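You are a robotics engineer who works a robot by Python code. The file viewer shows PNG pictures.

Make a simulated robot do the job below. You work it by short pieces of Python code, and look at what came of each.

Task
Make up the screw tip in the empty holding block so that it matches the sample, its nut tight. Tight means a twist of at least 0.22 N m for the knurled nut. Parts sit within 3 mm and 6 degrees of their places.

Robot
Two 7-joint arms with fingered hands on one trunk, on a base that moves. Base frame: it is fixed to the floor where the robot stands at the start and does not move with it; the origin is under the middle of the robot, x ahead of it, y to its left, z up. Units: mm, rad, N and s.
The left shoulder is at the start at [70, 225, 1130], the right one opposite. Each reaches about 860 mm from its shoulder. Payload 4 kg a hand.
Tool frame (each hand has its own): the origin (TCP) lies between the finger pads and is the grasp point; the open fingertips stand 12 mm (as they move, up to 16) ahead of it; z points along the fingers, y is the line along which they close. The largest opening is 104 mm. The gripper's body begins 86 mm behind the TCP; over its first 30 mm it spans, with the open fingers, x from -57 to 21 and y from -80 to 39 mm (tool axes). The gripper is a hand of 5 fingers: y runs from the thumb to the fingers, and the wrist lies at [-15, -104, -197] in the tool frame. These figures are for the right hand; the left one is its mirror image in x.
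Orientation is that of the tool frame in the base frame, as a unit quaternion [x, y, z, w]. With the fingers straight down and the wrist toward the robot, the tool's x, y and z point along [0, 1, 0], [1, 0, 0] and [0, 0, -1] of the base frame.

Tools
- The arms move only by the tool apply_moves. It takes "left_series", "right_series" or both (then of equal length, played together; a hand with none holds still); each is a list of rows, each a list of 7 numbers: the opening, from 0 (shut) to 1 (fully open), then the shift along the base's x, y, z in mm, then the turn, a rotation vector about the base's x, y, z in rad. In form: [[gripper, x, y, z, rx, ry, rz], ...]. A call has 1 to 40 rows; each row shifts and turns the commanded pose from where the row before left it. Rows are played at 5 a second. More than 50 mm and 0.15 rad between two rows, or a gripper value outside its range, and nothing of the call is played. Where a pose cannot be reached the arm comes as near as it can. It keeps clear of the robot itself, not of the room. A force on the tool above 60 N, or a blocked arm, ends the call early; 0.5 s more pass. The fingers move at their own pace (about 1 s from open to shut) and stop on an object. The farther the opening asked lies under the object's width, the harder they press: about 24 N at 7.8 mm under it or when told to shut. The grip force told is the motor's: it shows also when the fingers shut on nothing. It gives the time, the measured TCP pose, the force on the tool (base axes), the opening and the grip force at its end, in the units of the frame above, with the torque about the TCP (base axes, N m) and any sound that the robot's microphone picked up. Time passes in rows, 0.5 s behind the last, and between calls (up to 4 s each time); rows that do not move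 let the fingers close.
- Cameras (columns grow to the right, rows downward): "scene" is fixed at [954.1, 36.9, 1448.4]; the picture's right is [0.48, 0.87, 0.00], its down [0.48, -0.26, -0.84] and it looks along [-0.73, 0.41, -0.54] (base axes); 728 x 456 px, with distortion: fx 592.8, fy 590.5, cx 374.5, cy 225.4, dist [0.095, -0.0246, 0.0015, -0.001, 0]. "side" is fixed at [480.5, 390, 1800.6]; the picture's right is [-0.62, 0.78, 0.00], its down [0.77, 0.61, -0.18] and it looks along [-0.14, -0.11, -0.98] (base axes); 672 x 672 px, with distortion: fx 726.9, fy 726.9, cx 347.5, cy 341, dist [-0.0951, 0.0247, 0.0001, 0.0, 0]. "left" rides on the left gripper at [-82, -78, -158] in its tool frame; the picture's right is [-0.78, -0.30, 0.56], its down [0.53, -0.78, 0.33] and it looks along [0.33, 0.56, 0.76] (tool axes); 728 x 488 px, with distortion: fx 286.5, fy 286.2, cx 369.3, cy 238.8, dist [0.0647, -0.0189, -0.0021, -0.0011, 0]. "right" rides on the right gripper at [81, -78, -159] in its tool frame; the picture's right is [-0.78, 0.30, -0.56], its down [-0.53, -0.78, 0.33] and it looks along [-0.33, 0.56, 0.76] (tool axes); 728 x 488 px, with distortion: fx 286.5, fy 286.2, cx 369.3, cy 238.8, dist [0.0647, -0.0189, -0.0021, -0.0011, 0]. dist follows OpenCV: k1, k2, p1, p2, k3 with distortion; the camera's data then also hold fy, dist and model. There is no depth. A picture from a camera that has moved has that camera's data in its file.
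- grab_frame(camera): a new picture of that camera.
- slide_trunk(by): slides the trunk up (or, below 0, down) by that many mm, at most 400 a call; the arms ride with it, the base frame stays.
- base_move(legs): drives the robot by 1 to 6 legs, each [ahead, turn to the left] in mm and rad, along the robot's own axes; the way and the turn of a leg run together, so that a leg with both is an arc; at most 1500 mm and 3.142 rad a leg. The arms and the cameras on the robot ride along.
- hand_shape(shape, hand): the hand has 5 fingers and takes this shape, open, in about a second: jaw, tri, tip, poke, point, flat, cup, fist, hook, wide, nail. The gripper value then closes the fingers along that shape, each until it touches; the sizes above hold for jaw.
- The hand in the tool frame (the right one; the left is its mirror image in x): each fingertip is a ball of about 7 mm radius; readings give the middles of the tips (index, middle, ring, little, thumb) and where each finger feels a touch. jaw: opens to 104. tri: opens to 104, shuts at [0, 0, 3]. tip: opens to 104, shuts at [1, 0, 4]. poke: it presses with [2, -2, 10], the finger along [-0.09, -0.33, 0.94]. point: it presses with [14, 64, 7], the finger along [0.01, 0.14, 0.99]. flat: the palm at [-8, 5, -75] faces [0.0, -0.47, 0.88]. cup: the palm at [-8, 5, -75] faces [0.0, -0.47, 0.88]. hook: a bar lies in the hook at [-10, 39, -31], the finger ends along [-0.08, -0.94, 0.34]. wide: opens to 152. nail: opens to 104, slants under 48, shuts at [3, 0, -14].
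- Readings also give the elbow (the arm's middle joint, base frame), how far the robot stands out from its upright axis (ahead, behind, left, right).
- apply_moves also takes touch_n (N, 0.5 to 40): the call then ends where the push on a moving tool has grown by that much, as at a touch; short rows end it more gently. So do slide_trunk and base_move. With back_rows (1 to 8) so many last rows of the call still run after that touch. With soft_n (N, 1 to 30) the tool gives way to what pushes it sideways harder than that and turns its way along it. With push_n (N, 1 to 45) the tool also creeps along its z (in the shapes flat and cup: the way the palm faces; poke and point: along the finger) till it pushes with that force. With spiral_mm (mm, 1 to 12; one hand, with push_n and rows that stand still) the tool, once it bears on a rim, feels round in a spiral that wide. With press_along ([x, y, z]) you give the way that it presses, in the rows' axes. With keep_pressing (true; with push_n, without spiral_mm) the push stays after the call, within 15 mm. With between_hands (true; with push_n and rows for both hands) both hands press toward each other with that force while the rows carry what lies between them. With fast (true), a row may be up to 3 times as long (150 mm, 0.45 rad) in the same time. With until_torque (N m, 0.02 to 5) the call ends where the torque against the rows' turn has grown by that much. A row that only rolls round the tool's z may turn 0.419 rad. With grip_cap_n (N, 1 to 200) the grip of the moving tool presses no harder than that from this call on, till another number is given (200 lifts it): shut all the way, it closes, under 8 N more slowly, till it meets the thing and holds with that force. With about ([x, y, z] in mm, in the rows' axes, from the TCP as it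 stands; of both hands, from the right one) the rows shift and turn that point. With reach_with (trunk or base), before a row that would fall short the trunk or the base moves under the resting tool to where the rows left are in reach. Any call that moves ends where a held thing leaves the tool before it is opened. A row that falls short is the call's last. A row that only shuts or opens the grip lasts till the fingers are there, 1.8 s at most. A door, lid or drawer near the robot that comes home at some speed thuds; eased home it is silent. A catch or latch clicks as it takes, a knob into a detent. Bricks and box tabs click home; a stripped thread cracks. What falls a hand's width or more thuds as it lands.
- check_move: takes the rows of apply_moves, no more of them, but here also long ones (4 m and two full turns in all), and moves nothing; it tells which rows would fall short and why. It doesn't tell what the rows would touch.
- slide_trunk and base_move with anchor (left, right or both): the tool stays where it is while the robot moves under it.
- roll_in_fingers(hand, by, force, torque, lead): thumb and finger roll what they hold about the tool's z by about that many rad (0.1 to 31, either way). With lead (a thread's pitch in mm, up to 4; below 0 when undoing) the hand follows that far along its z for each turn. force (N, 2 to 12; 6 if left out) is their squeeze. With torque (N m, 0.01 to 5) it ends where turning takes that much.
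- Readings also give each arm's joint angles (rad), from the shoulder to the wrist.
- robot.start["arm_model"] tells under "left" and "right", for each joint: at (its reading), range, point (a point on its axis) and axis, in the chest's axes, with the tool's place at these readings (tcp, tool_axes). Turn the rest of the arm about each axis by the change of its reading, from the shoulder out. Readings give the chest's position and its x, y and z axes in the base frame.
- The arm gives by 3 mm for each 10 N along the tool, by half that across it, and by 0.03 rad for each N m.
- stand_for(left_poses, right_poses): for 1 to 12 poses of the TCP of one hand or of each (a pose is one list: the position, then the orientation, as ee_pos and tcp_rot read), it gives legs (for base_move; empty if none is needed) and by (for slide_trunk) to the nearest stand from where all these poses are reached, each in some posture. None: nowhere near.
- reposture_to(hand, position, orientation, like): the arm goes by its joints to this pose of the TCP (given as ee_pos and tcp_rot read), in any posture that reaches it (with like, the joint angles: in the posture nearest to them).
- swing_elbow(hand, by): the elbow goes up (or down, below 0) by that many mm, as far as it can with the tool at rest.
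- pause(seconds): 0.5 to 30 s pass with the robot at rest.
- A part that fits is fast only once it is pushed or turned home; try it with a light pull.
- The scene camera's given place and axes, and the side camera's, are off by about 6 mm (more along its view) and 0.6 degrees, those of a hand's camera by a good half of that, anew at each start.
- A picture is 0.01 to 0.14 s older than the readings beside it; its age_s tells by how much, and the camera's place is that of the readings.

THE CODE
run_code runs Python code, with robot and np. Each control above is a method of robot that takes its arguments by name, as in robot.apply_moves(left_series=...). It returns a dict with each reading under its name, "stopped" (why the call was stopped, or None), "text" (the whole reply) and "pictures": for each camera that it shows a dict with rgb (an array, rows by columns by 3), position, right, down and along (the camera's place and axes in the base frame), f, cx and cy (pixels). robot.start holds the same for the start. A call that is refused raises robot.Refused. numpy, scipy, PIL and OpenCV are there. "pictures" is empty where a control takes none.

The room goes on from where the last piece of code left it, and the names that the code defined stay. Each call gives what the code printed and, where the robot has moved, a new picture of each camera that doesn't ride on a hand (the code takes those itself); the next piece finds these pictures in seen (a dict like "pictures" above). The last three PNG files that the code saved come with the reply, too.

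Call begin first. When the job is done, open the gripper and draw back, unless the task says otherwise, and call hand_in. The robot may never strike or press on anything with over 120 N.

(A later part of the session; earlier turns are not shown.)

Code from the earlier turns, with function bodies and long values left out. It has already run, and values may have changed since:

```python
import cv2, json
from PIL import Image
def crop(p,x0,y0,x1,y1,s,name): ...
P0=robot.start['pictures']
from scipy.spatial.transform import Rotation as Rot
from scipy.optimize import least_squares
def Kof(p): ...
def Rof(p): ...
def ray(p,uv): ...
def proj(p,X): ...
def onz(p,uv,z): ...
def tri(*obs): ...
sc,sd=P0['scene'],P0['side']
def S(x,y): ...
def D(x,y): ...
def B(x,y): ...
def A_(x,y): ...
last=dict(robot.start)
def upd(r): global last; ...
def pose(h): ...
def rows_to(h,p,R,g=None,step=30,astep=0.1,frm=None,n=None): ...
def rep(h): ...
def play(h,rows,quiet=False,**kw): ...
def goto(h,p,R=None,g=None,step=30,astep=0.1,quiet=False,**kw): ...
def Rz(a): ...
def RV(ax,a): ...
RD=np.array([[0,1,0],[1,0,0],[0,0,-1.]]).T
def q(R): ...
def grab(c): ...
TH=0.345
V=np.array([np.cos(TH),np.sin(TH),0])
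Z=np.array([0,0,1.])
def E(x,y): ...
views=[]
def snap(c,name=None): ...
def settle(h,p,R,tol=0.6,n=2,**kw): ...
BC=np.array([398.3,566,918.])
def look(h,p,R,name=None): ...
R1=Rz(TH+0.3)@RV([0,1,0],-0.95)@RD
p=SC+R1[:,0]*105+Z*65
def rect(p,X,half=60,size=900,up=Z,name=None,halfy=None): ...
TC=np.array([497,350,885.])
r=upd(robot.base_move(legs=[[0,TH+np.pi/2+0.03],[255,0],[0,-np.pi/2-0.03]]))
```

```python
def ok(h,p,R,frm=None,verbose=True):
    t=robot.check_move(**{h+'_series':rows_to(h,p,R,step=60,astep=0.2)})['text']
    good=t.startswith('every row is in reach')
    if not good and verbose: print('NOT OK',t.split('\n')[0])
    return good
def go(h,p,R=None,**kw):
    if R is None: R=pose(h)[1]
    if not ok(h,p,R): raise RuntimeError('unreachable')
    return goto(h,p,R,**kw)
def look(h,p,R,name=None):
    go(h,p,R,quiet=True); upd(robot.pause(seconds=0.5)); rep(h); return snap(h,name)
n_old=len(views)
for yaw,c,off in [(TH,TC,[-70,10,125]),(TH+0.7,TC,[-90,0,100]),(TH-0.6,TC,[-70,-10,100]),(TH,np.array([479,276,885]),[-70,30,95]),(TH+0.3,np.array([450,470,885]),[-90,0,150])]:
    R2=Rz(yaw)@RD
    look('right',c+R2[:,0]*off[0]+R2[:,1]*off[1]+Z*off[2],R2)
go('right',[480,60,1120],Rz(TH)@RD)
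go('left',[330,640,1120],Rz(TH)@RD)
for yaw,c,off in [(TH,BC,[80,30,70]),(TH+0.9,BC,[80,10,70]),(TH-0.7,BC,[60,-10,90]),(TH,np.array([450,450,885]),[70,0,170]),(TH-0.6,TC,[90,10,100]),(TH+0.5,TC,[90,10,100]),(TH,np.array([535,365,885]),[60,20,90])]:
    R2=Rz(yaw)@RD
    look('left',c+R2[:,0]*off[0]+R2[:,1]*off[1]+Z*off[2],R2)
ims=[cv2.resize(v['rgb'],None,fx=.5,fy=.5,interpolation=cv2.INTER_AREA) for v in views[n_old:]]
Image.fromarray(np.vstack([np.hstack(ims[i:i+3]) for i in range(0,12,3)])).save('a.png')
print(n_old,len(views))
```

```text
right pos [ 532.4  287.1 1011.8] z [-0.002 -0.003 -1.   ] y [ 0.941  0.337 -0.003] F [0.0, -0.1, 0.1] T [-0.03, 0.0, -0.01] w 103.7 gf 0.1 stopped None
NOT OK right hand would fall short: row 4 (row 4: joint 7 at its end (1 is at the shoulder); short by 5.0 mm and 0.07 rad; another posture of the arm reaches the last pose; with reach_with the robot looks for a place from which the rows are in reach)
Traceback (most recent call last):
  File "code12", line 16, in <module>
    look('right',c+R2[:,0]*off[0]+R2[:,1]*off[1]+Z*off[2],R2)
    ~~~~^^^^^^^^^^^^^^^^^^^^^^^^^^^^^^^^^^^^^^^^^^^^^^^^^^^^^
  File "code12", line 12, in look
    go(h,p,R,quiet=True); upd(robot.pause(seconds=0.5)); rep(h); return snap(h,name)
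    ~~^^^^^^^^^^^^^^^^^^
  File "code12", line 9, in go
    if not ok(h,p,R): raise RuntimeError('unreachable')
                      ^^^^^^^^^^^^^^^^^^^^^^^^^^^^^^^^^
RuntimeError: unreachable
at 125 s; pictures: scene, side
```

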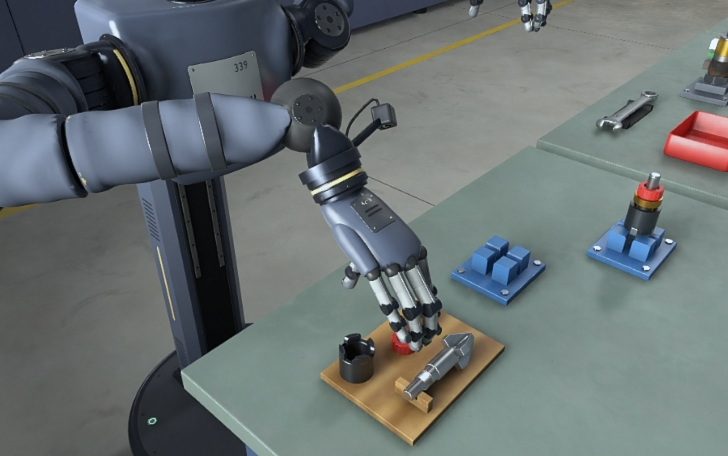

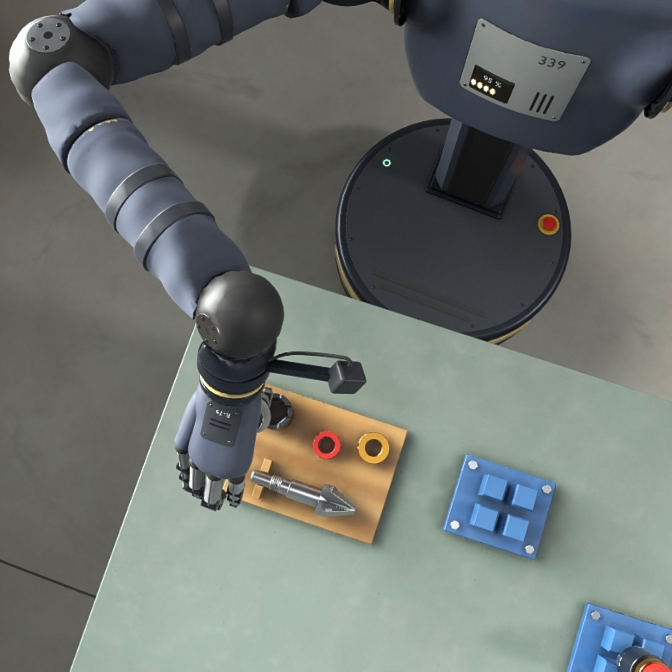

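```python
def trylook(h,yaw,c,off):
    R2=Rz(yaw)@RD; p=c+R2[:,0]*off[0]+R2[:,1]*off[1]+Z*off[2]
    if ok(h,p,R2): look(h,p,R2); print('   ',last[h+'_joint angles'])
for a in [(TH+0.5,TC,[-90,0,100]),(TH-0.6,TC,[-70,-10,100]),(TH,np.array([479,276,885]),[-70,30,95]),(TH+0.3,np.array([450,470,885]),[-90,0,150])]:
    trylook('right',*a)
go('right',[480,40,1120],Rz(TH)@RD)
go('left',[330,640,1120],Rz(TH)@RD)
for a in [(TH,BC,[80,30,70]),(TH+0.9,BC,[80,10,70]),(TH-0.7,BC,[60,-10,90]),(TH,np.array([450,450,885]),[70,0,170]),(TH-0.6,TC,[90,10,100]),(TH+0.5,TC,[90,10,100]),(TH,np.array([535,365,885]),[60,20,90])]:
    trylook('left',*a)
ims=[cv2.resize(v['rgb'],None,fx=.5,fy=.5,interpolation=cv2.INTER_AREA) for v in views[n_old:]]
while len(ims)%3: ims.append(ims[0]*0)
Image.fromarray(np.vstack([np.hstack(ims[i:i+3]) for i in range(0,len(ims),3)])).save('a.png')
print(n_old,len(views))
```

```text
right pos [562.5 290.  984. ] z [ 0.007  0.006 -1.   ] y [0.66  0.751 0.009] F [-0.2, -0.3, -0.3] T [0.01, 0.01, 0.0] w 103.7 gf 0.0 stopped None
    [1.644, 0.703, -1.527, 1.56, -1.723, 1.038, -2.798]
right pos [471.  283.9 984.9] z [-0.002  0.003 -1.   ] y [ 0.967 -0.254 -0.003] F [0.4, -0.3, -1.2] T [0.01, -0.01, 0.03] w 103.7 gf 0.1 stopped None
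    [1.747, 0.52, -1.621, 1.888, -2.028, 1.758, -1.29]
right pos [532.6 219.4 979.7] z [-0.003 -0.    -1.   ] y [ 0.941  0.337 -0.003] F [0.3, 0.3, -1.0] T [0.03, 0.02, -0.03] w 103.7 gf 0.1 stopped None
    [1.709, 0.864, -1.606, 1.869, -2.005, 1.248, -2.115]
right pos [ 500.6  400.8 1034.6] z [ 0.001 -0.003 -1.   ] y [ 0.797  0.604 -0.001] F [0.5, 0.1, -0.1] T [-0.01, -0.01, -0.03] w 103.7 gf 0.0 stopped None
    [1.784, 0.401, -1.546, 1.562, -1.855, 1.243, -2.274]
right pos [ 479.9   39.5 1123.4] z [ 0.003  0.    -1.   ] y [0.941 0.339 0.003] F [-0.2, 0.5, 0.4] T [0.01, -0.04, -0.02] w 103.7 gf 0.0 stopped None
left pos [ 331.5  637.6 1117.8] z [-0.006  0.002 -1.   ] y [ 0.941  0.339 -0.005] F [1.2, -1.0, 0.2] T [-0.01, -0.01, -0.02] w 97.7 gf 0.0 stopped None
left pos [399.1 653.4 987.4] z [ 0.006  0.001 -1.   ] y [0.941 0.339 0.006] F [0.7, -0.2, 0.5] T [0.0, -0.02, 0.0] w 97.7 gf 0.2 stopped None
    [-0.745, 2.354, 0.63, 1.888, 1.389, -0.792, 1.173]
left pos [324.6 601.2 990.7] z [ 0.001 -0.004 -1.   ] y [ 0.326  0.946 -0.004] F [0.1, 0.8, 0.1] T [-0.01, 0.02, 0.0] w 97.7 gf 0.0 stopped None
    [-0.853, 2.489, 0.904, 2.075, 1.454, -1.538, 2.218]
left pos [ 409.1  627.1 1007.8] z [ 0.003  0.002 -1.   ] y [ 0.94  -0.341  0.002] F [0.0, 0.8, 0.7] T [-0.02, 0.06, -0.02] w 97.7 gf 0.0 stopped None
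    [-0.922, 2.227, 0.909, 1.719, 1.918, -0.759, 0.017]
left pos [ 427.   515.8 1054.3] z [ 0.006  0.001 -1.   ] y [0.942 0.334 0.006] F [-0.5, -0.2, -0.3] T [-0.03, -0.03, 0.01] w 97.7 gf 0.1 stopped None
    [-0.887, 2.56, 1.087, 1.843, 1.459, -1.148, 1.326]
NOT OK left hand would fall short: row 1, 2, 3 (row 1: joint 1, 2 at its end (1 is at the shoulder); short by 6.0 mm and 0.017 rad; another posture of the arm reaches the last pose; with reach_with the robot looks for a place from which the rows are in reach)
NOT OK left hand would fall short: row 1, 2, 3 (row 1: joint 1, 2 at its end (1 is at the shoulder); short by 18.0 mm and 0.07 rad; another posture of the arm reaches the last pose; with reach_with the robot looks for a place from which the rows are in reach)
NOT OK left hand would fall short: row 1, 2, 3 (row 1: joint 1, 2 at its end (1 is at the shoulder); short by 25.0 mm and 0.0 rad; another posture of the arm reaches the last pose; with reach_with the robot looks for a place from which the rows are in reach)
11 20
at 171 s; pictures: scene, side, a.png
```

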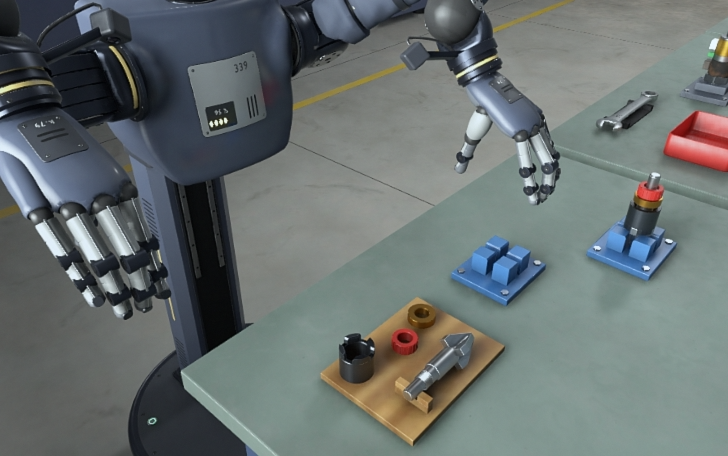

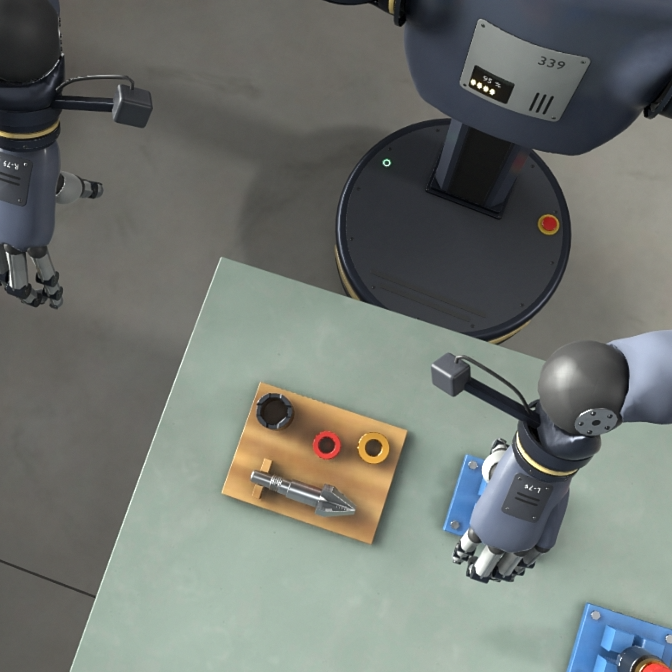

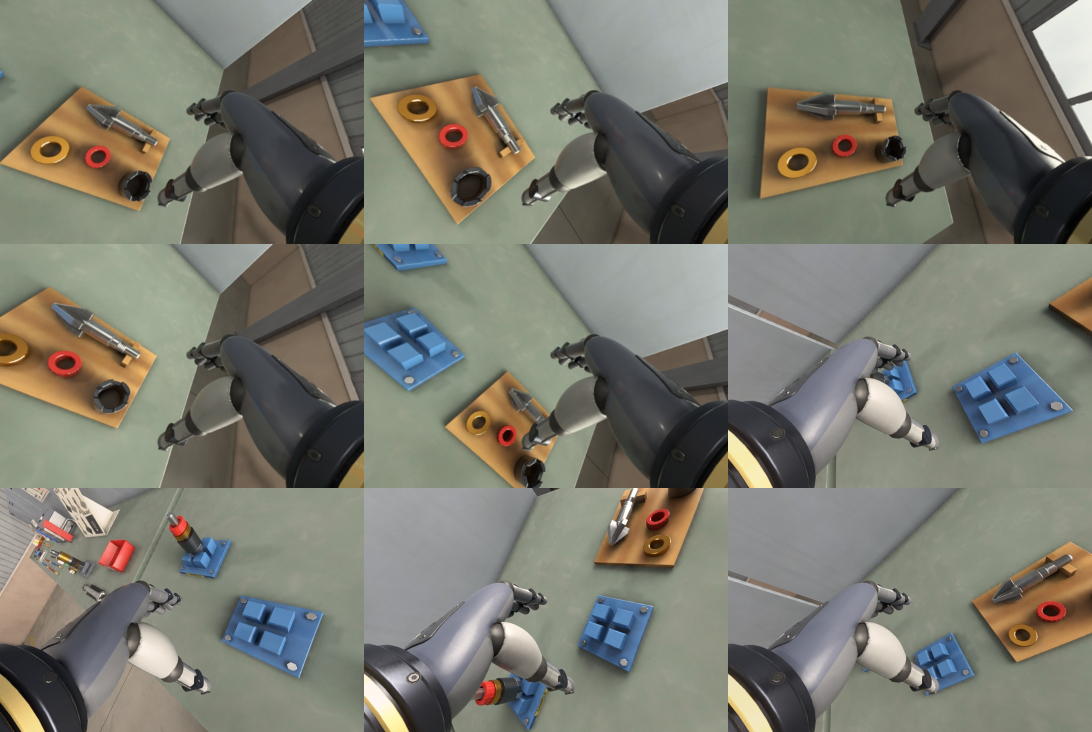

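```python
AM=robot.start['arm_model']
def fk(h,qs,chest=None):
    m=AM[h]; R=np.eye(3); t=np.zeros(3); pts=[]
    for a,pt,ax,qq in zip(m['at'],m['point'],m['axis'],qs):
        pt=np.array(pt); pts.append(R@pt+t)
        Ri=RV(ax,qq-a); ti=pt-Ri@pt
        t=R@ti+t; R=R@Ri
    p=R@np.array(m['tcp'])+t; Rt=R@np.array(m['tool_axes']).T
    cp,cR=chest if chest is not None else (np.array(last['chest position']),np.array(last['chest axes']).T)
    return cR@p+cp,cR@Rt,np.array([cR@x+cp for x in pts])
for h in ['left','right']:
    a=fk(h,last[h+'_joint angles']); print(a[0],pose(h)[0],a[2][3],last[h+'_elbow'])
def ik(h,p,R,q0,w=0.02,chest=None):
    rg=np.array(AM[h]['range']); mid=rg.mean(1); hw=(rg[:,1]-rg[:,0])/2
    def f(x):
        a,b,_=fk(h,x,chest)
        return np.r_[(a-p)/10,Rot.from_matrix(b@R.T).as_rotvec()*20,w*((x-mid)/hw)**3*10]
    s=least_squares(f,np.clip(q0,rg[:,0]+1e-3,rg[:,1]-1e-3),bounds=(rg[:,0],rg[:,1]),max_nfev=60)
    return s.x,np.linalg.norm(s.fun[:6]),np.min(np.minimum(s.x-rg[:,0],rg[:,1]-s.x))
def iks(h,p,R,n=12,chest=None):
    rg=np.array(AM[h]['range']); out=[]; rs=np.random.RandomState(0)
    for i in range(n):
        x,e,m=ik(h,p,R,rs.uniform(rg[:,0],rg[:,1]),chest=chest)
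        if e<0.1 and not any(np.abs(x-o[0]).max()<0.2 for o in out): out.append((x,e,m))
    for x,e,m in sorted(out,key=lambda o:-o[2]): print('  ',x,'margin %.2f'%m,'elbow',fk(h,x,chest)[2][3])
    return out
print('pick body'); iks('left',np.array([535,365,905.]),Rz(TH)@RD)
Rp=Rz(np.pi/4)@RV(V,-np.pi/2)@Rz(TH)@RD
print('place body',Rp.T); iks('left',np.array([398,566,960.]),Rp)
print('top block'); iks('left',np.array([398,566,980.]),Rz(TH)@RD)
print('pick ring'); iks('right',np.array([479,276,915.]),Rz(TH)@RD);
```

```text
[ 426.206  514.851 1055.49 ] [ 427.   515.8 1054.3] [  93.262  697.628 1302.683] [92.4, 695.1, 1302.0]
[ 481.373   38.267 1122.942] [ 481.    38.9 1122.7] [ 227.286 -232.874 1172.19 ] [227.4, -230.6, 1171.5]
pick body
   [ 1.403  0.104 -1.415  1.341  0.759 -1.47   1.277] margin 0.50 elbow [ 231.136  579.777 1077.156]
   [ 1.685  0.09  -1.82   1.342 -2.06   1.232 -1.68 ] margin 0.49 elbow [ 234.87   576.606 1162.022]
   [ 1.743  0.073 -1.904  1.341  1.148 -1.175  1.492] margin 0.47 elbow [ 234.361  570.971 1179.474]
place body [[ 0.     0.    -1.   ]
 [ 0.426  0.905 -0.   ]
 [ 0.905 -0.426  0.   ]]
   [-0.077  0.218 -0.101  2.211 -0.074 -0.548  1.843] margin 0.30 elbow [-102.281  539.118  806.053]
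   [ 1.204  1.056 -1.848  2.211 -0.661 -1.219 -2.771] margin 0.23 elbow [   2.707  787.065 1060.022]
   [-0.078 -0.128  0.099  2.211 -2.802  0.599 -1.975] margin 0.06 elbow [-71.891 433.97  801.103]
top block
   [ 1.624  0.853 -1.481  1.992 -2.088  1.438 -1.928] margin 0.52 elbow [  78.209  765.144 1143.521]
   [ 1.809  0.85  -1.707  1.992 -2.024  1.324 -1.867] margin 0.52 elbow [  73.741  763.142 1181.672]
   [ 1.366  0.808 -1.161  1.991  0.947 -1.598  1.11 ] margin 0.41 elbow [  86.738  757.777 1088.072]
   [-0.883  2.439  0.862  1.992 -1.864  0.977 -1.719] margin 0.13 elbow [  67.293  726.696 1285.553]
   [ 0.76  -0.401  0.174  1.991  2.647  1.987  2.832] margin 0.00 elbow [173.109 416.622 921.65 ]
   [ 0.753 -0.358  0.141  1.991 -0.449 -2.007 -0.265] margin 0.00 elbow [171.321 429.252 916.464]
pick ring
   [ 1.668  0.724 -1.742  1.983 -2.178  1.243 -1.802] margin 0.53 elbow [ 355.361  -80.181 1150.957]
   [ 1.456  0.731 -1.487  1.983 -2.251  1.378 -1.906] margin 0.53 elbow [ 353.984  -82.334 1101.112]
   [ 1.511  0.732 -1.553  1.983  0.91  -1.344  1.263] margin 0.53 elbow [ 354.867  -82.402 1113.979]
   [ 1.228  0.691 -1.21   1.983  0.794 -1.518  1.11 ] margin 0.49 elbow [ 347.088  -74.394 1046.331]
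   [ 0.816  0.432 -0.669  1.983  0.484 -1.794  0.742] margin 0.21 elbow [308.143 -13.78  931.628]
   [ 0.676  0.218 -0.443  1.983  0.255 -1.891  0.485] margin 0.12 elbow [274.843  42.938 887.712]
   [ 0.544 -0.401  0.019  1.983  2.765  1.848  2.923] margin 0.00 elbow [180.172 214.829 879.618]
at 171 s; pictures: none, as the robot has not moved
```

```python
from scipy.ndimage import map_coordinates, gaussian_filter
for c in ['scene','side']:
    v=dict(P0[c]); v['cam']=c; views.append(v)
CAL={c:np.zeros(6) for c in ['left','right','scene','side']}
def cal(v,d=None):
    d=CAL[v['cam']] if d is None else d
    R=Rof(v); u,_,vt=np.linalg.svd(R); R=u@vt
    w=dict(v); w['position']=np.array(v['position'])+R.T@d[:3]
    R2=Rot.from_rotvec(d[3:]/1000).as_matrix()@R
    w['right'],w['down'],w['along']=R2
    return w
def fproj(v,X):
    c=(X-v['position'])@Rof(v).T
    x=c[:,0]/c[:,2];y=c[:,1]/c[:,2];r2=x*x+y*y;k1,k2,p1,p2,k3=v['dist']
    rad=1+k1*r2+k2*r2*r2
    xd=x*rad+2*p1*x*y+p2*(r2+2*x*x); yd=y*rad+p1*(r2+2*y*y)+2*p2*x*y
    uv=np.c_[v['f']*xd+v['cx'],v.get('fy',v['f'])*yd+v['cy']]
    uv[(c[:,2]<20)|(r2>2.6)]=-1e4
    return uv
hm=np.zeros((488,728),np.uint8)
cv2.fillPoly(hm,[np.array([(0,300),(80,305),(180,215),(285,175),(375,205),(375,240),(325,268),(375,335),(432,385),(430,420),(370,415),(265,365),(190,470),(190,488),(0,488)])],1)
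HM={'left':hm,'right':cv2.dilate(np.roll(hm[:,::-1],11,1),np.ones((5,5),np.uint8))}
# model: tray cx,cy,yaw,hv,hu,ztop ; plate the same ; ztable
M0=np.array([497,350.5,0.345,73,98,885, 397.7,566,0.345,48,60,886, 877.])
def boxpts(b,zt,side,t,low):
    cx,cy,yaw,hv,hu,z=b; v=np.array([np.cos(yaw),np.sin(yaw),0]);u=np.array([-v[1],v[0],0])
    n=np.array([v,u,-v,-u])[side]; tt=np.array([u,v,u,v])[side]
    hn=np.array([hv,hu,hv,hu])[side]; ht=np.array([hu,hv,hu,hv])[side]
    X=np.array([cx,cy,0])+n*hn[:,None]+tt*(ht*t)[:,None]; X[:,2]=np.where(low,zt,z)
    return X,n,tt
def chroma(v,k):
    key='_c%d'%k
    if key not in v:
        im=gaussian_filter(v['rgb'].astype(float),(0.6,0.6,0))
        v[key]=(im[...,0]-im[...,1])/(im[...,0]+im[...,1]+10) if k==0 else (im[...,2]-im[...,0])/(im[...,0]+im[...,2]+10)
    return v[key]
def measure(M,rng,use):
    obs=[]
    for i in use:
        v=views[i]; w=cal(v)
        for k in (0,1):
            side=np.repeat(np.arange(4),15); t=np.tile(np.linspace(-.88,.88,15),4)
            X,n,tt=boxpts(M[6*k:6*k+6],M[12],side,t,np.zeros(60,bool))
            low=((w['position']-X)*n).sum(1)>0
            X,n,tt=boxpts(M[6*k:6*k+6],M[12],side,t,low)
            uv=fproj(w,X); d=fproj(w,X+tt)-uv; o=fproj(w,X+n)-uv
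            H,W=v['rgb'].shape[:2]; keep=[];res=[];nn=[]
            for j in range(60):
                if not(10<uv[j,0]<W-10 and 10<uv[j,1]<H-10): continue
                if v['cam'] in HM and HM[v['cam']][int(uv[j,1]),int(uv[j,0])]: continue
                m=np.array([-d[j,1],d[j,0]]);m/=np.linalg.norm(m)
                if m@o[j]<0: m=-m
                s=np.arange(-rng-2,rng+2.01,0.25); pts=uv[j]+s[:,None]*m
                pr=map_coordinates(chroma(v,k),[pts[:,1],pts[:,0]],order=1)
                g=-(pr[8:]-pr[:-8]); a=np.argmax(g)
                if g[a]<0.06 or a<2 or a>len(g)-3 or pr[-1]>0.03 or pr[0]<0.04: continue
                lo=max(0,a-4);hi=min(len(g),a+5); ww=np.maximum(g[lo:hi]-0.5*g[a],0)
                keep.append(j);res.append(uv[j]+m*(ww@s[4:-4][lo:hi]/ww.sum()));nn.append(m)
            if keep: obs.append((i,k,side[keep],t[keep],low[keep],np.array(res),np.array(nn)))
    return obs
CN=['left','right','scene','side']
def solve(M,obs,use,odo=False):
    x0=np.r_[M,np.concatenate([CAL[c] for c in CN]),np.zeros(6*len(use))]
    def f(x,parts=False):
        out=[];ws={}
        for a,i in enumerate(use):
            v=views[i]; ci=CN.index(v['cam']); ws[i]=cal(v,x[13+6*ci:19+6*ci]+x[37+6*a:43+6*a])
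        for i,k,side,t,low,uv,nn in obs:
            X,_,_=boxpts(x[6*k:6*k+6],x[12],side,t,low)
            out.append(((fproj(ws[i],X)-uv)*nn).sum(1))
        if parts: return out
        pri=x[13:37]/np.r_[[3,3,3,5,5,5]*2,[6,6,8,10,10,10]*2]
        pv=x[37:]/np.tile([.3,.3,.3,1,1,1],len(use))
        return np.r_[np.concatenate(out)*0.7,pri,pv]
    s=least_squares(f,x0,loss='soft_l1',f_scale=1.0,max_nfev=15,x_scale='jac')
    for ci,c in enumerate(CN): CAL[c]=s.x[13+6*ci:19+6*ci]
    return s.x[:13],f(s.x,True),s.x[37:].reshape(-1,6)
use=[i for i in range(len(views)) if i not in (6,7)]
M=M0.copy()
for rng in (8,4,3):
    obs=measure(M,rng,use); M,res,pv=solve(M,obs,use)
    print(rng,sum(map(len,res)),np.median(np.abs(np.concatenate(res))),M)
for c in CN: print(c,CAL[c])
for a,i in enumerate(use): print(i,views[i]['cam'],pv[a],[ (len(r),round(float(np.sqrt((r**2).mean())),2)) for o,r in zip(obs,res) if o[0]==i])
```

```text
8 1286 0.22928438696427333 [502.186 349.474   0.347  75.166 100.188 873.169 402.063 567.398   0.346  49.75   59.715 875.046 866.363]
4 1387 0.21284750105684616 [502.189 349.573   0.348  74.974  99.915 873.877 402.552 567.576   0.346  50.241  60.138 872.87  865.655]
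3 1401 0.21632651611786924 [502.161 349.572   0.348  74.988  99.929 873.859 402.547 567.595   0.347  50.278  60.166 872.752 865.672]
left [-0.764 -2.98   0.562  3.475  4.904 -2.196]
right [ 1.865 -0.775  4.166  2.575  1.129 -1.238]
scene [ 3.797  2.164 -5.019 10.391  2.629  5.379]
side [-1.026  1.164 -0.346  2.028  2.15  -3.957]
0 left [-0.058  0.02   0.408 -0.027  1.357 -0.073] [(26, 0.65), (60, 0.5)]
1 left [ 0.156 -0.221 -0.009 -0.914 -0.806  0.64 ] [(47, 0.3), (30, 0.78)]
2 left [-0.041 -0.184  0.045 -0.613  0.04   0.11 ] [(42, 0.3), (11, 0.76)]
3 left [ 0.287 -0.091 -0.215  0.134 -0.896  0.436] [(9, 0.68), (60, 0.39)]
4 left [-0.256  0.304  0.146  0.933  1.499 -0.24 ] [(58, 0.87)]
5 left [-0.102  0.192 -0.312  0.487 -0.037 -0.057] [(34, 0.31), (59, 0.38)]
8 right [ 0.171  0.286  0.185  0.969 -1.498  0.505] [(56, 0.27)]
9 right [-0.203 -0.359  0.007 -1.05   0.804 -0.735] [(56, 0.29), (6, 0.21)]
10 right [-0.11  -0.053  0.388 -0.11  -0.045  0.042] [(51, 0.4), (8, 0.19)]
11 right [-0.054  0.101 -0.086  0.465  0.291  0.018] [(53, 0.21)]
12 right [ 0.045 -0.161 -0.388 -0.665  0.426 -0.255] [(58, 0.33), (19, 0.3)]
13 right [ 0.047 -0.014  0.299 -0.027 -0.438  0.023] [(56, 0.63)]
14 right [-0.144  0.042 -0.685 -0.     2.361 -0.02 ] [(46, 0.34)]
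15 right [ 0.363  0.09   0.005  0.421 -2.031  0.289] [(39, 0.49), (47, 0.46)]
16 left [-0.194 -0.023  0.175  0.075  1.627 -0.201] [(11, 0.78), (60, 0.39)]
17 left [ 0.36  -0.108 -0.02  -0.189 -0.905  0.372] [(59, 0.85)]
18 left [-0.058 -0.01  -0.025 -0.244 -0.009 -0.461] [(39, 0.28), (59, 0.23)]
19 left [ 0.025  0.16  -0.128  0.48  -0.407 -0.575] [(39, 0.29), (39, 0.3)]
20 scene [ 0.008  0.005 -0.006  0.072  0.025  0.047] [(55, 0.21)]
21 side [-0.003  0.003 -0.     0.02   0.021 -0.037] [(60, 0.29), (49, 0.5)]
at 171 s; pictures: none, as the robot has not moved
```

```python
TH=0.347
V=np.array([np.cos(TH),np.sin(TH),0]);U=np.array([-np.sin(TH),np.cos(TH),0])
PV={i:pv[a] for a,i in enumerate(use)}
def cv_(i): return cal(views[i],CAL[views[i]['cam']]+PV.get(i,0))
def ortho(w,c,half=50,s=5,e1=None,e2=None,halfy=None,grid=10):
    e1=-U if e1 is None else e1; e2=-V if e2 is None else e2
    n=int(2*half*s); m=n if halfy is None else int(2*halfy*s)
    xs,ys=np.meshgrid((np.arange(n)-n/2)/s,(np.arange(m)-m/2)/s)
    X=np.array(c)+xs.reshape(-1,1)*e1+ys.reshape(-1,1)*e2
    uv=fproj(w,X).astype(np.float32)
    im=cv2.remap(w['rgb'],uv[:,0].reshape(m,n),uv[:,1].reshape(m,n),cv2.INTER_CUBIC)
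    if grid:
        for a in np.arange(-200,201,grid):
            for b in np.arange(-200,201,grid):
                x,y=int(n/2+a*s),int(m/2+b*s)
                if 0<=x<n and 0<=y<m: cv2.circle(im,(x,y),3 if a==0 and b==0 else 1,(255,255,0),-1)
    return im
def sheet(ims,cols,name):
    ims=list(ims)
    while len(ims)%cols: ims.append(ims[0]*0)
    Image.fromarray(np.vstack([np.hstack(ims[i:i+cols]) for i in range(0,len(ims),cols)])).save(name)
BC=np.array([402.5,567.6,906.])
sheet([ortho(cv_(i),BC,40,6) for i in (3,16,17,18,15,21)],3,'a.png')
RC=np.array([483,274.5,915.])
sheet([ortho(cv_(i),RC,30,8) for i in (10,11,12,14,20,21)],3,'b.png')
sheet([ortho(cv_(i),[540,363,893],80,5,halfy=30) for i in (1,2,10,11,19,21)],2,'c.png')
```

```text
at 171 s; pictures: a.png, b.png, c.png
```

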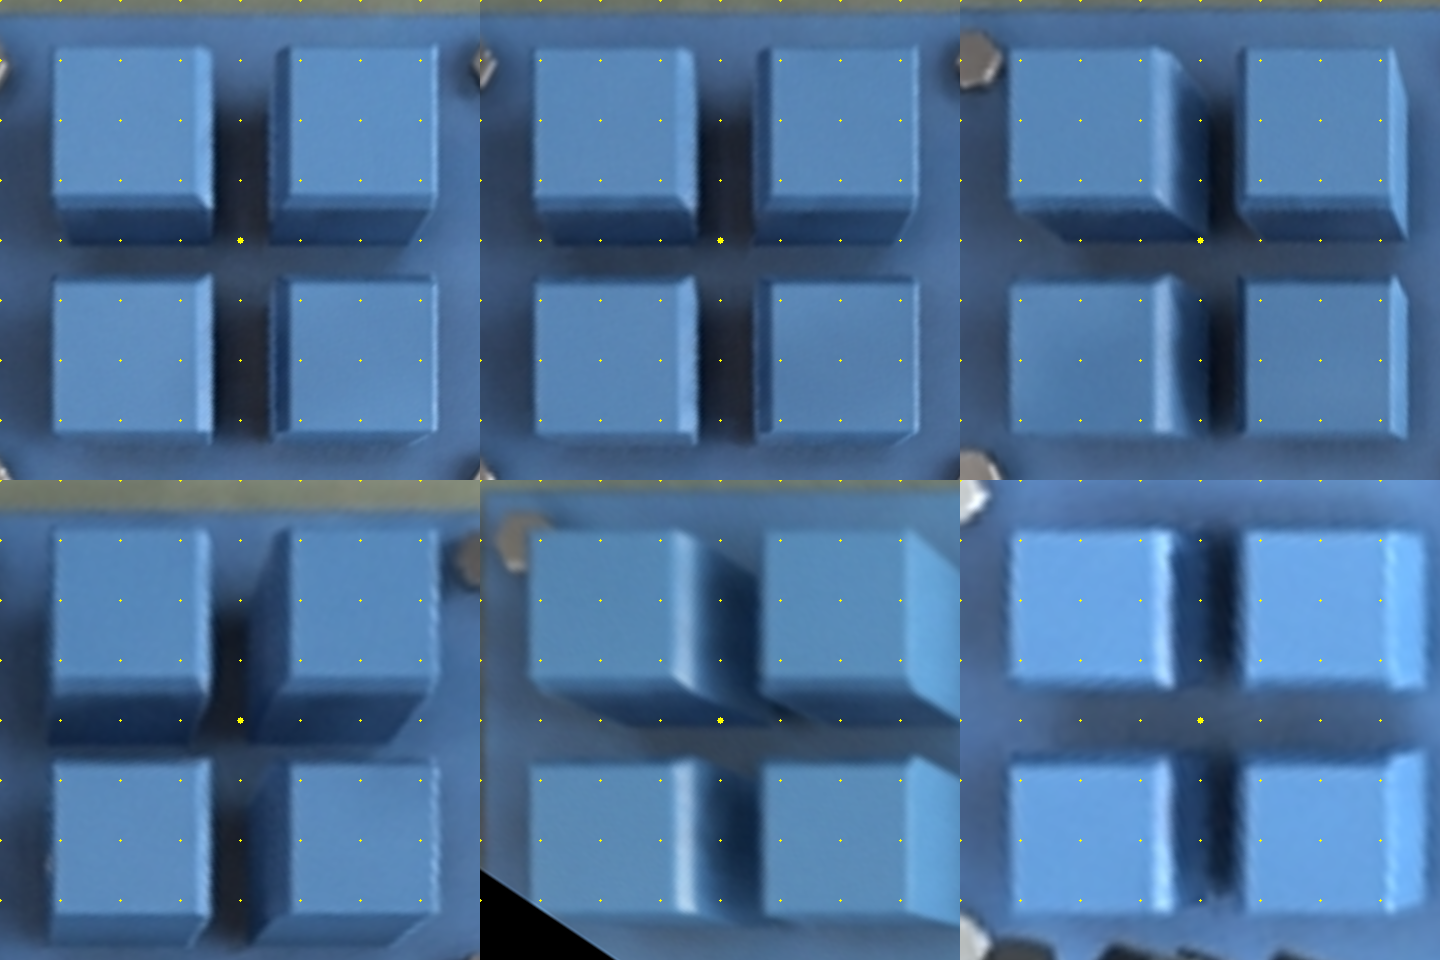

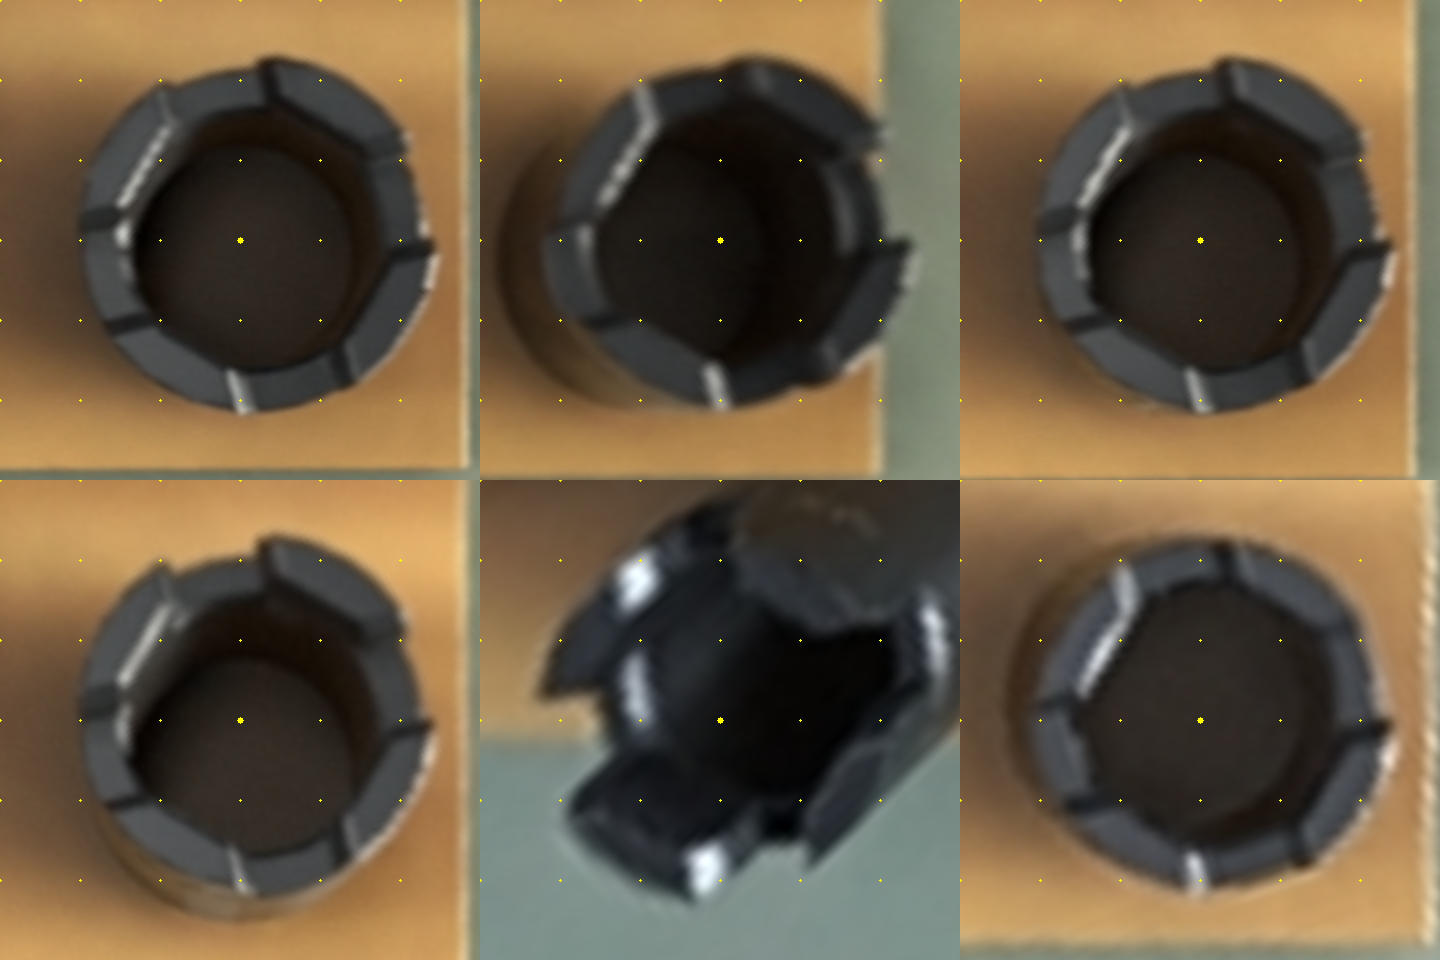

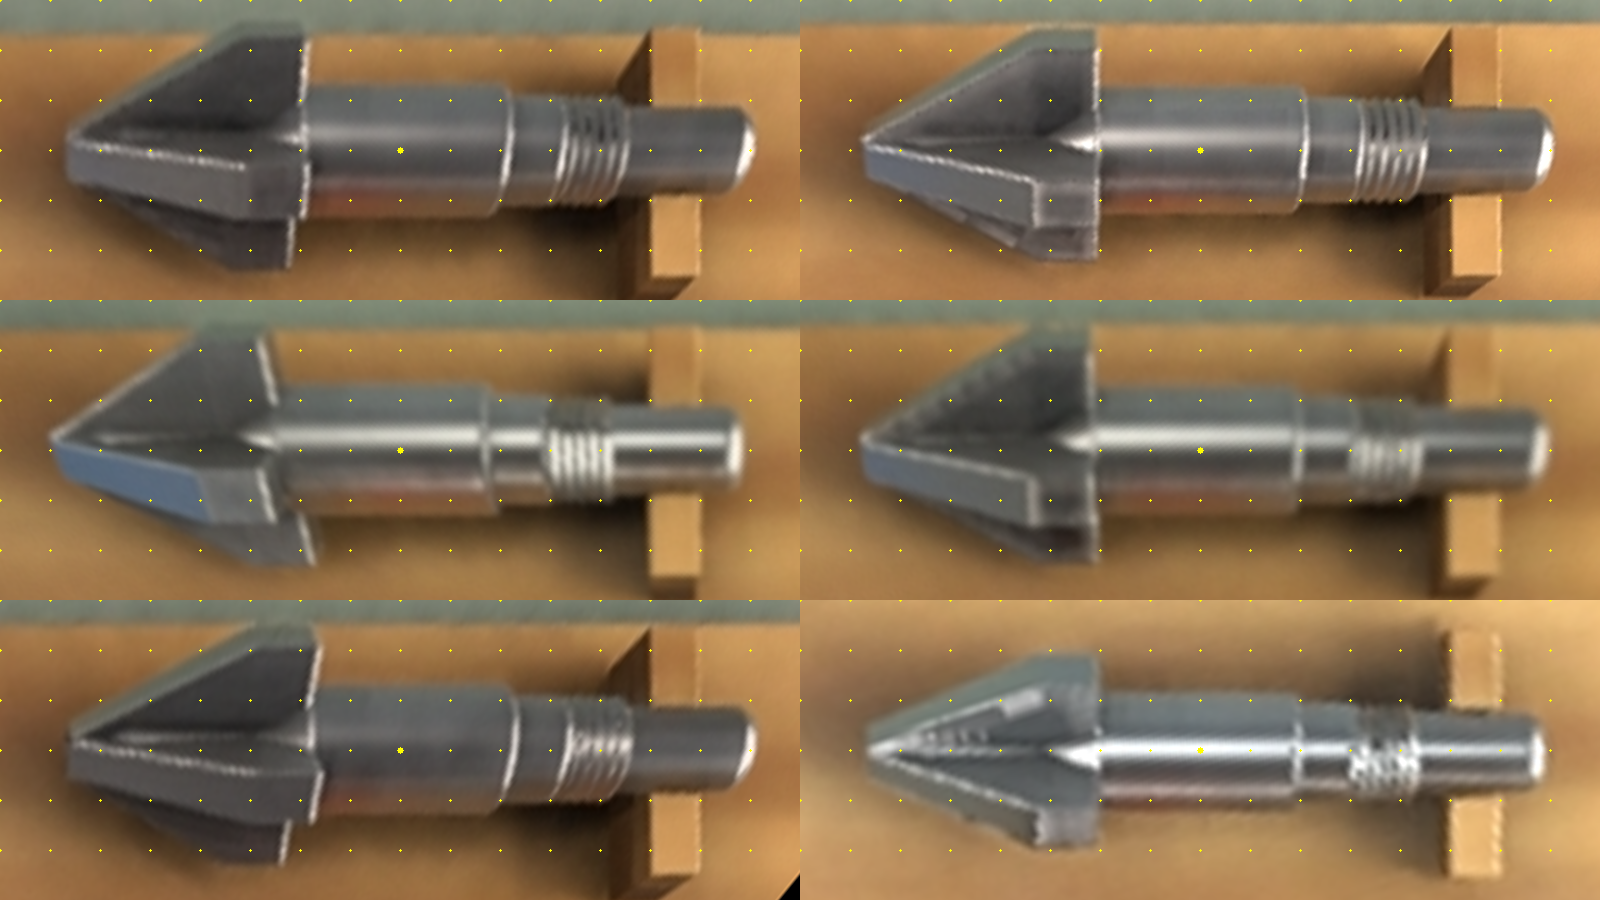

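```python
BC=np.array([402.5,567.6,906.])-0.4*U+0.2*V
BO=np.array([540,363,893.])+0.2*V
r=upd(robot.slide_trunk(by=130)); rep('left'); print(last['chest position'])
tilt=np.radians(10)
Rpick=RV(V,tilt)@Rz(TH)@RD
Rb=Rz(np.pi/4)@RV(V,-np.pi/2)
Rplace=Rb@Rpick
print(Rpick.T,Rplace.T, Rpick[:,2]@U)
Ppick=BO-U*8+Z*1.5
print('pick'); o1=iks('left',Ppick,Rpick)
print('pre'); o2=iks('left',np.array([480,480,1130.]),Rpick)
print('place'); o3=iks('left',np.array([402.5,567.6,950]),Rplace)
print('place hi'); o4=iks('left',np.array([402.5,567.6,1050]),Rplace)
```

```text
left pos [ 426.5  515.3 1182.3] z [ 0.003  0.    -1.   ] y [0.942 0.334 0.003] F [-0.1, -0.5, -0.5] T [0.01, 0.0, 0.01] w 97.7 gf 0.2 stopped None
[-81.5, 238.7, 1259.8]
[[-0.335  0.926  0.174]
 [ 0.94   0.34   0.   ]
 [-0.059  0.163 -0.985]] [[-0.157  0.074 -0.985]
 [ 0.424  0.905 -0.   ]
 [ 0.892 -0.418 -0.174]] 0.17364817766693033
pick
   [ 1.181 -0.091 -1.5    0.997  0.517 -1.36   1.216] margin 0.31 elbow [ 226.828  511.6   1136.748]
   [ 1.362 -0.108 -1.831  0.997  0.817 -1.241  1.372] margin 0.29 elbow [ 242.672  511.069 1187.077]
   [ 1.394 -0.118 -1.891  0.997 -2.27   1.214 -1.743] margin 0.28 elbow [ 244.893  508.781 1196.342]
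pre
   [ 1.938  0.36  -1.856  1.607 -1.905  1.38  -1.848] margin 0.63 elbow [ 179.118  652.02  1367.966]
   [ 1.854  0.379 -1.743  1.607  1.164 -1.46   1.262] margin 0.55 elbow [ 183.206  658.734 1344.304]
   [ 0.942 -0.188 -0.358  1.607 -0.251 -2.007  0.244] margin 0.00 elbow [ 202.6    485.048 1084.883]
place
   [-0.168  0.158 -0.099  1.933 -0.108 -0.324  1.713] margin 0.56 elbow [-125.577  512.337  934.927]
   [ 0.971  0.923 -1.848  1.933 -0.76  -1.165 -2.741] margin 0.26 elbow [  18.204  764.447 1134.278]
   [-0.168 -0.103  0.099  1.933 -2.662  0.38  -2.237] margin 0.20 elbow [-102.869  433.524  932.64 ]
place hi
   [-0.067  0.247 -0.125  2.184 -0.063 -0.666  1.758] margin 0.33 elbow [-101.656  548.587  938.61 ]
   [ 0.063  0.656 -0.438  2.184 -0.373 -0.769  2.434] margin 0.33 elbow [-99.238 670.57  994.847]
   [ 1.323  1.017 -1.998  2.184 -0.518 -1.21  -2.847] margin 0.15 elbow [  19.665  785.299 1205.574]
   [-0.067 -0.169  0.125  2.184 -2.862  0.716 -2.079] margin 0.00 elbow [-64.986 422.44  933.487]
at 176 s; pictures: scene, side
```

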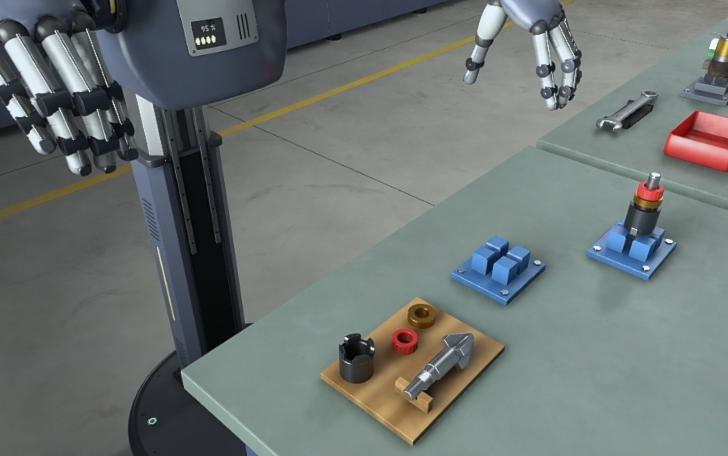

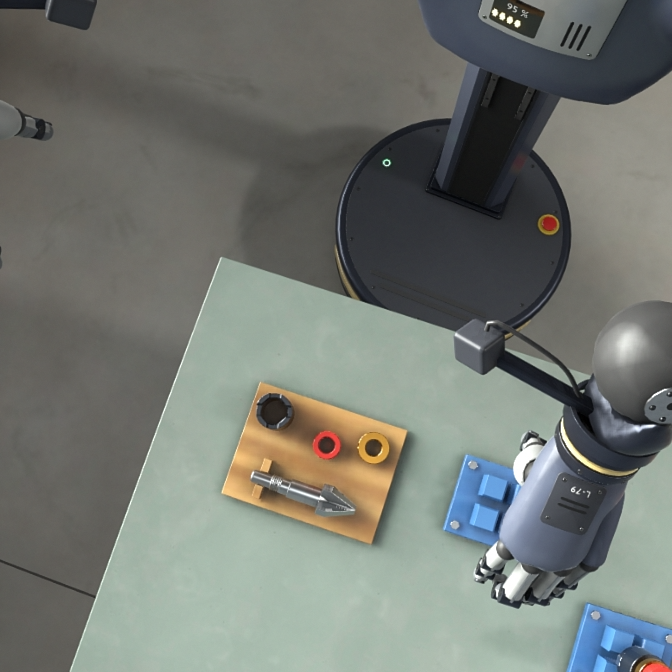

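```python
r=upd(robot.reposture_to(hand='left',position=[470,490,1170],orientation=q(Rpick),like=[1.854,0.379,-1.743,1.607,1.164,-1.46,1.262]))
rep('left'); print(last['left_joint angles'])
upd(robot.hand_shape(shape='tri',hand='left'))
go('left',[480,450,1060],Rpick,g=0.22); print(last['left_joint angles'])
go('left',[402.5,567.6,1060],Rplace); print(last['left_joint angles'],last['left_elbow'])
go('left',[402.5,567.6,1000],Rplace); print(last['left_joint angles'],last['left_elbow'])
print(robot.check_move(left_series=rows_to('left',[402.5,567.6,945],Rplace))['text'])
print(fk('left',last['left_joint angles'])[2])
snap('left','a.png')
```

```text
left pos [ 460.2  501.5 1170.3] z [ 0.038  0.064 -0.997] y [0.962 0.267 0.054] F [-0.4, -0.1, 0.2] T [-0.04, -0.03, 0.0] w 97.7 gf 0.0 stopped None
[-1.18, 2.58, 1.395, 1.765, 1.223, -1.326, 1.236]
left pos [ 460.   501.4 1170.4] z [ 0.04   0.062 -0.997] y [0.962 0.266 0.055] F [0.1, -0.4, 0.6] T [-0.04, 0.0, 0.0] w 21.8 gf 0.0 stopped stopped in row 5 (left hand): the arm was blocked; the commanded pose is now the measured one
[-1.18, 2.58, 1.395, 1.765, 1.225, -1.325, 1.236]
NOT OK left hand would fall short: row 7, 8, 9 (row 7: joint 1, 7 at its end (1 is at the shoulder); short by 12.0 mm and 0.122 rad; another posture of the arm reaches the last pose; with reach_with the robot looks for a place from which the rows are in reach)
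Traceback (most recent call last):
  File "code18", line 6, in <module>
    go('left',[402.5,567.6,1060],Rplace); print(last['left_joint angles'],last['left_elbow'])
    ~~^^^^^^^^^^^^^^^^^^^^^^^^^^^^^^^^^^
  File "code12", line 9, in go
    if not ok(h,p,R): raise RuntimeError('unreachable')
                      ^^^^^^^^^^^^^^^^^^^^^^^^^^^^^^^^^
RuntimeError: unreachable
at 188 s; pictures: scene, side
```

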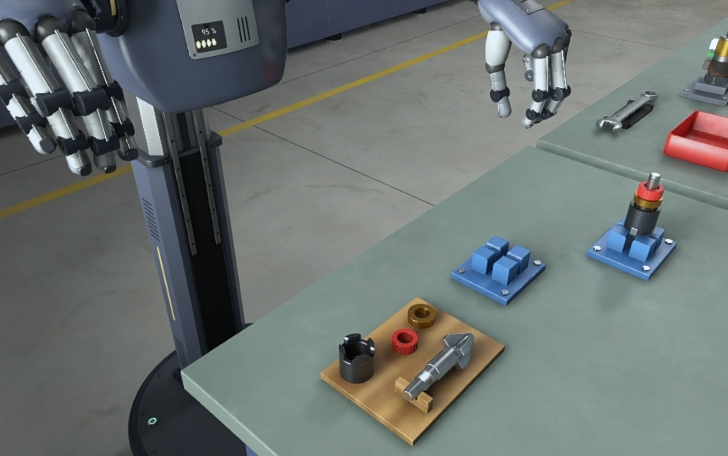

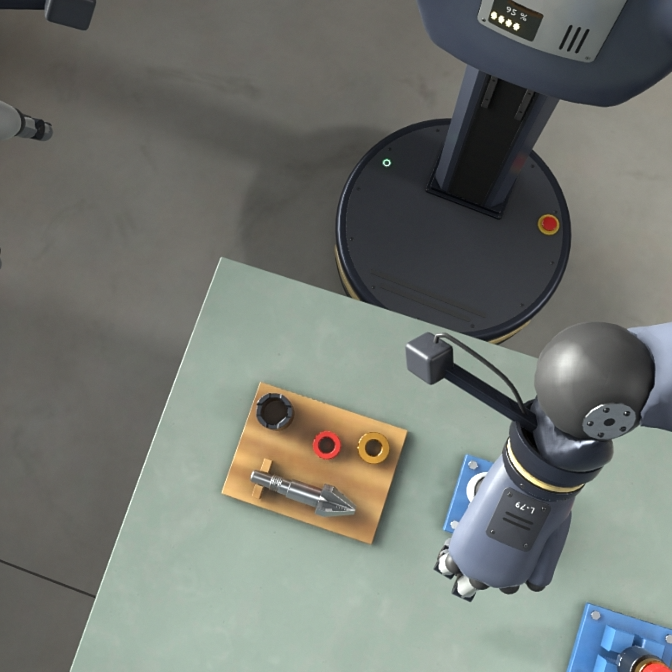

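```python
print(r['text'][:400])
pL=np.array([330,760,1200.]); RL=Rz(TH)@RD
go('left',pL,RL); print(last['left_joint angles'],last['left_elbow'])
o=iks('left',pL,RL)
```

```text
time: 184.0
left_ee_pos: [460.2, 501.5, 1170.3]
left_tcp_rot: [0.604, 0.796, 0.037, -0.004]
left_force: [-0.4, -0.1, 0.2]
left_torque: [-0.04, -0.03, 0.0]
left_grip_width: 97.7
left_grasp_force: 0.0
left_shape: jaw
left_fingertips: [[-6.0, 58.3, 2.4], [11.0, 58.8, 3.7], [26.9, 60.9, 0.6], [43.2, 56.5, -19.4], [0.0, -60.0, 1.1]]
left_joint angles: [-1.18, 2.58, 1.395, 1.765, 1.223, -1.326, 1.236]
l
left pos [ 330.6  762.1 1197.2] z [ 0.007  0.003 -1.   ] y [0.941 0.339 0.007] F [0.5, -0.4, -0.7] T [-0.02, -0.01, 0.01] w 22.2 gf 0.0 stopped None
[-0.775, 1.902, 1.037, 1.81, 1.489, -1.194, 0.627] [-76.8, 794.3, 1337.3]
   [-0.423  2.04   0.563  1.81   1.642 -1.01   0.632] margin 0.53 elbow [ -81.742  775.318 1392.909]
   [ 1.859  1.27  -1.472  1.811 -1.764  1.382 -2.534] margin 0.47 elbow [ -57.679  803.032 1290.055]
   [ 2.459 -0.303  2.211  1.811  1.441  0.938  1.801] margin 0.10 elbow [ 148.412  454.62  1495.823]
   [ 1.519 -0.362  1.054  1.811 -0.98  -1.861 -1.13 ] margin 0.04 elbow [ 253.176  467.088 1248.586]
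   [ 1.604 -0.401  1.161  1.81   2.081  1.781  1.962] margin 0.00 elbow [ 252.208  454.815 1273.505]
at 190 s; pictures: scene, side
```

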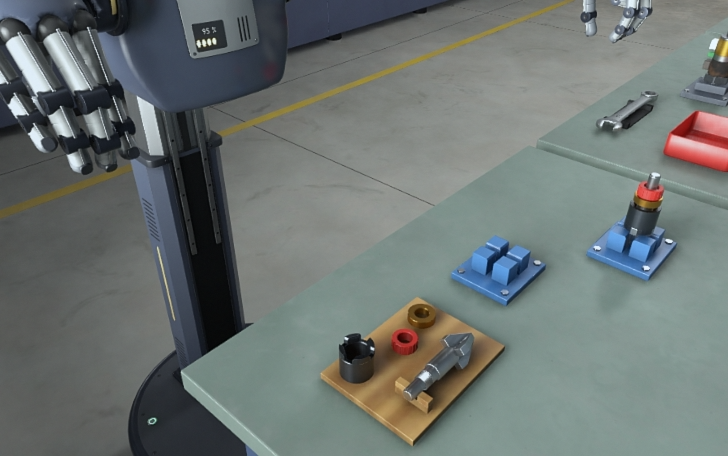

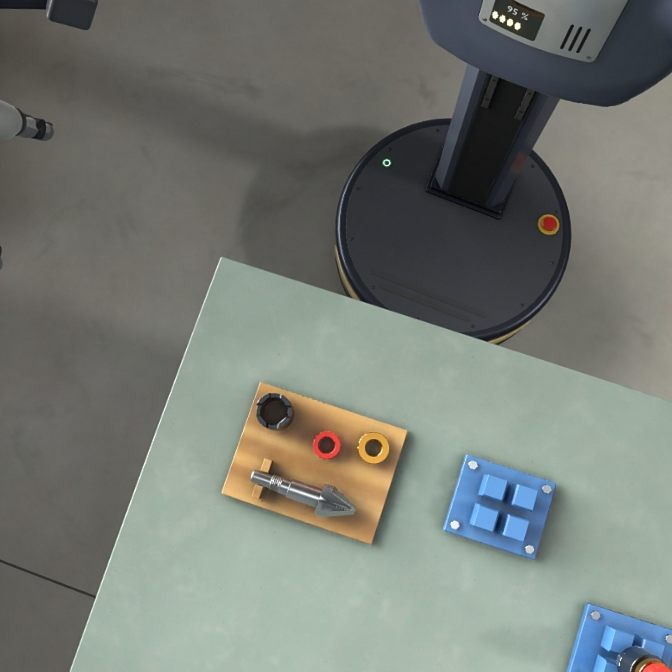

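```python
x,e,m=ik('left',pL,RL,np.array([1.6,1.27,-1.25,1.81,1.3,-1.45,0.6]),w=0.001); print(x,e,m)
try:
    r=upd(robot.reposture_to(hand='left',position=list(map(float,pL)),orientation=q(RL),like=list(map(float,x))))
    rep('left'); print(last['left_joint angles'],last['left_elbow'])
except robot.Refused as ex: print('refused',ex)
```

```text
[ 1.734  1.263 -1.321  1.81   1.35  -1.421  0.599] 9.617892953755027e-06 0.5864072967736256
left pos [ 330.4  760.4 1199.8] z [-0.002 -0.003 -1.   ] y [ 0.939  0.343 -0.003] F [-0.3, 0.1, -1.1] T [0.04, 0.0, -0.01] w 22.2 gf 0.1 stopped None
[1.669, 1.258, -1.246, 1.81, 1.335, -1.436, 0.597] [-48.7, 804.4, 1274.0]
at 196 s; pictures: scene, side
```

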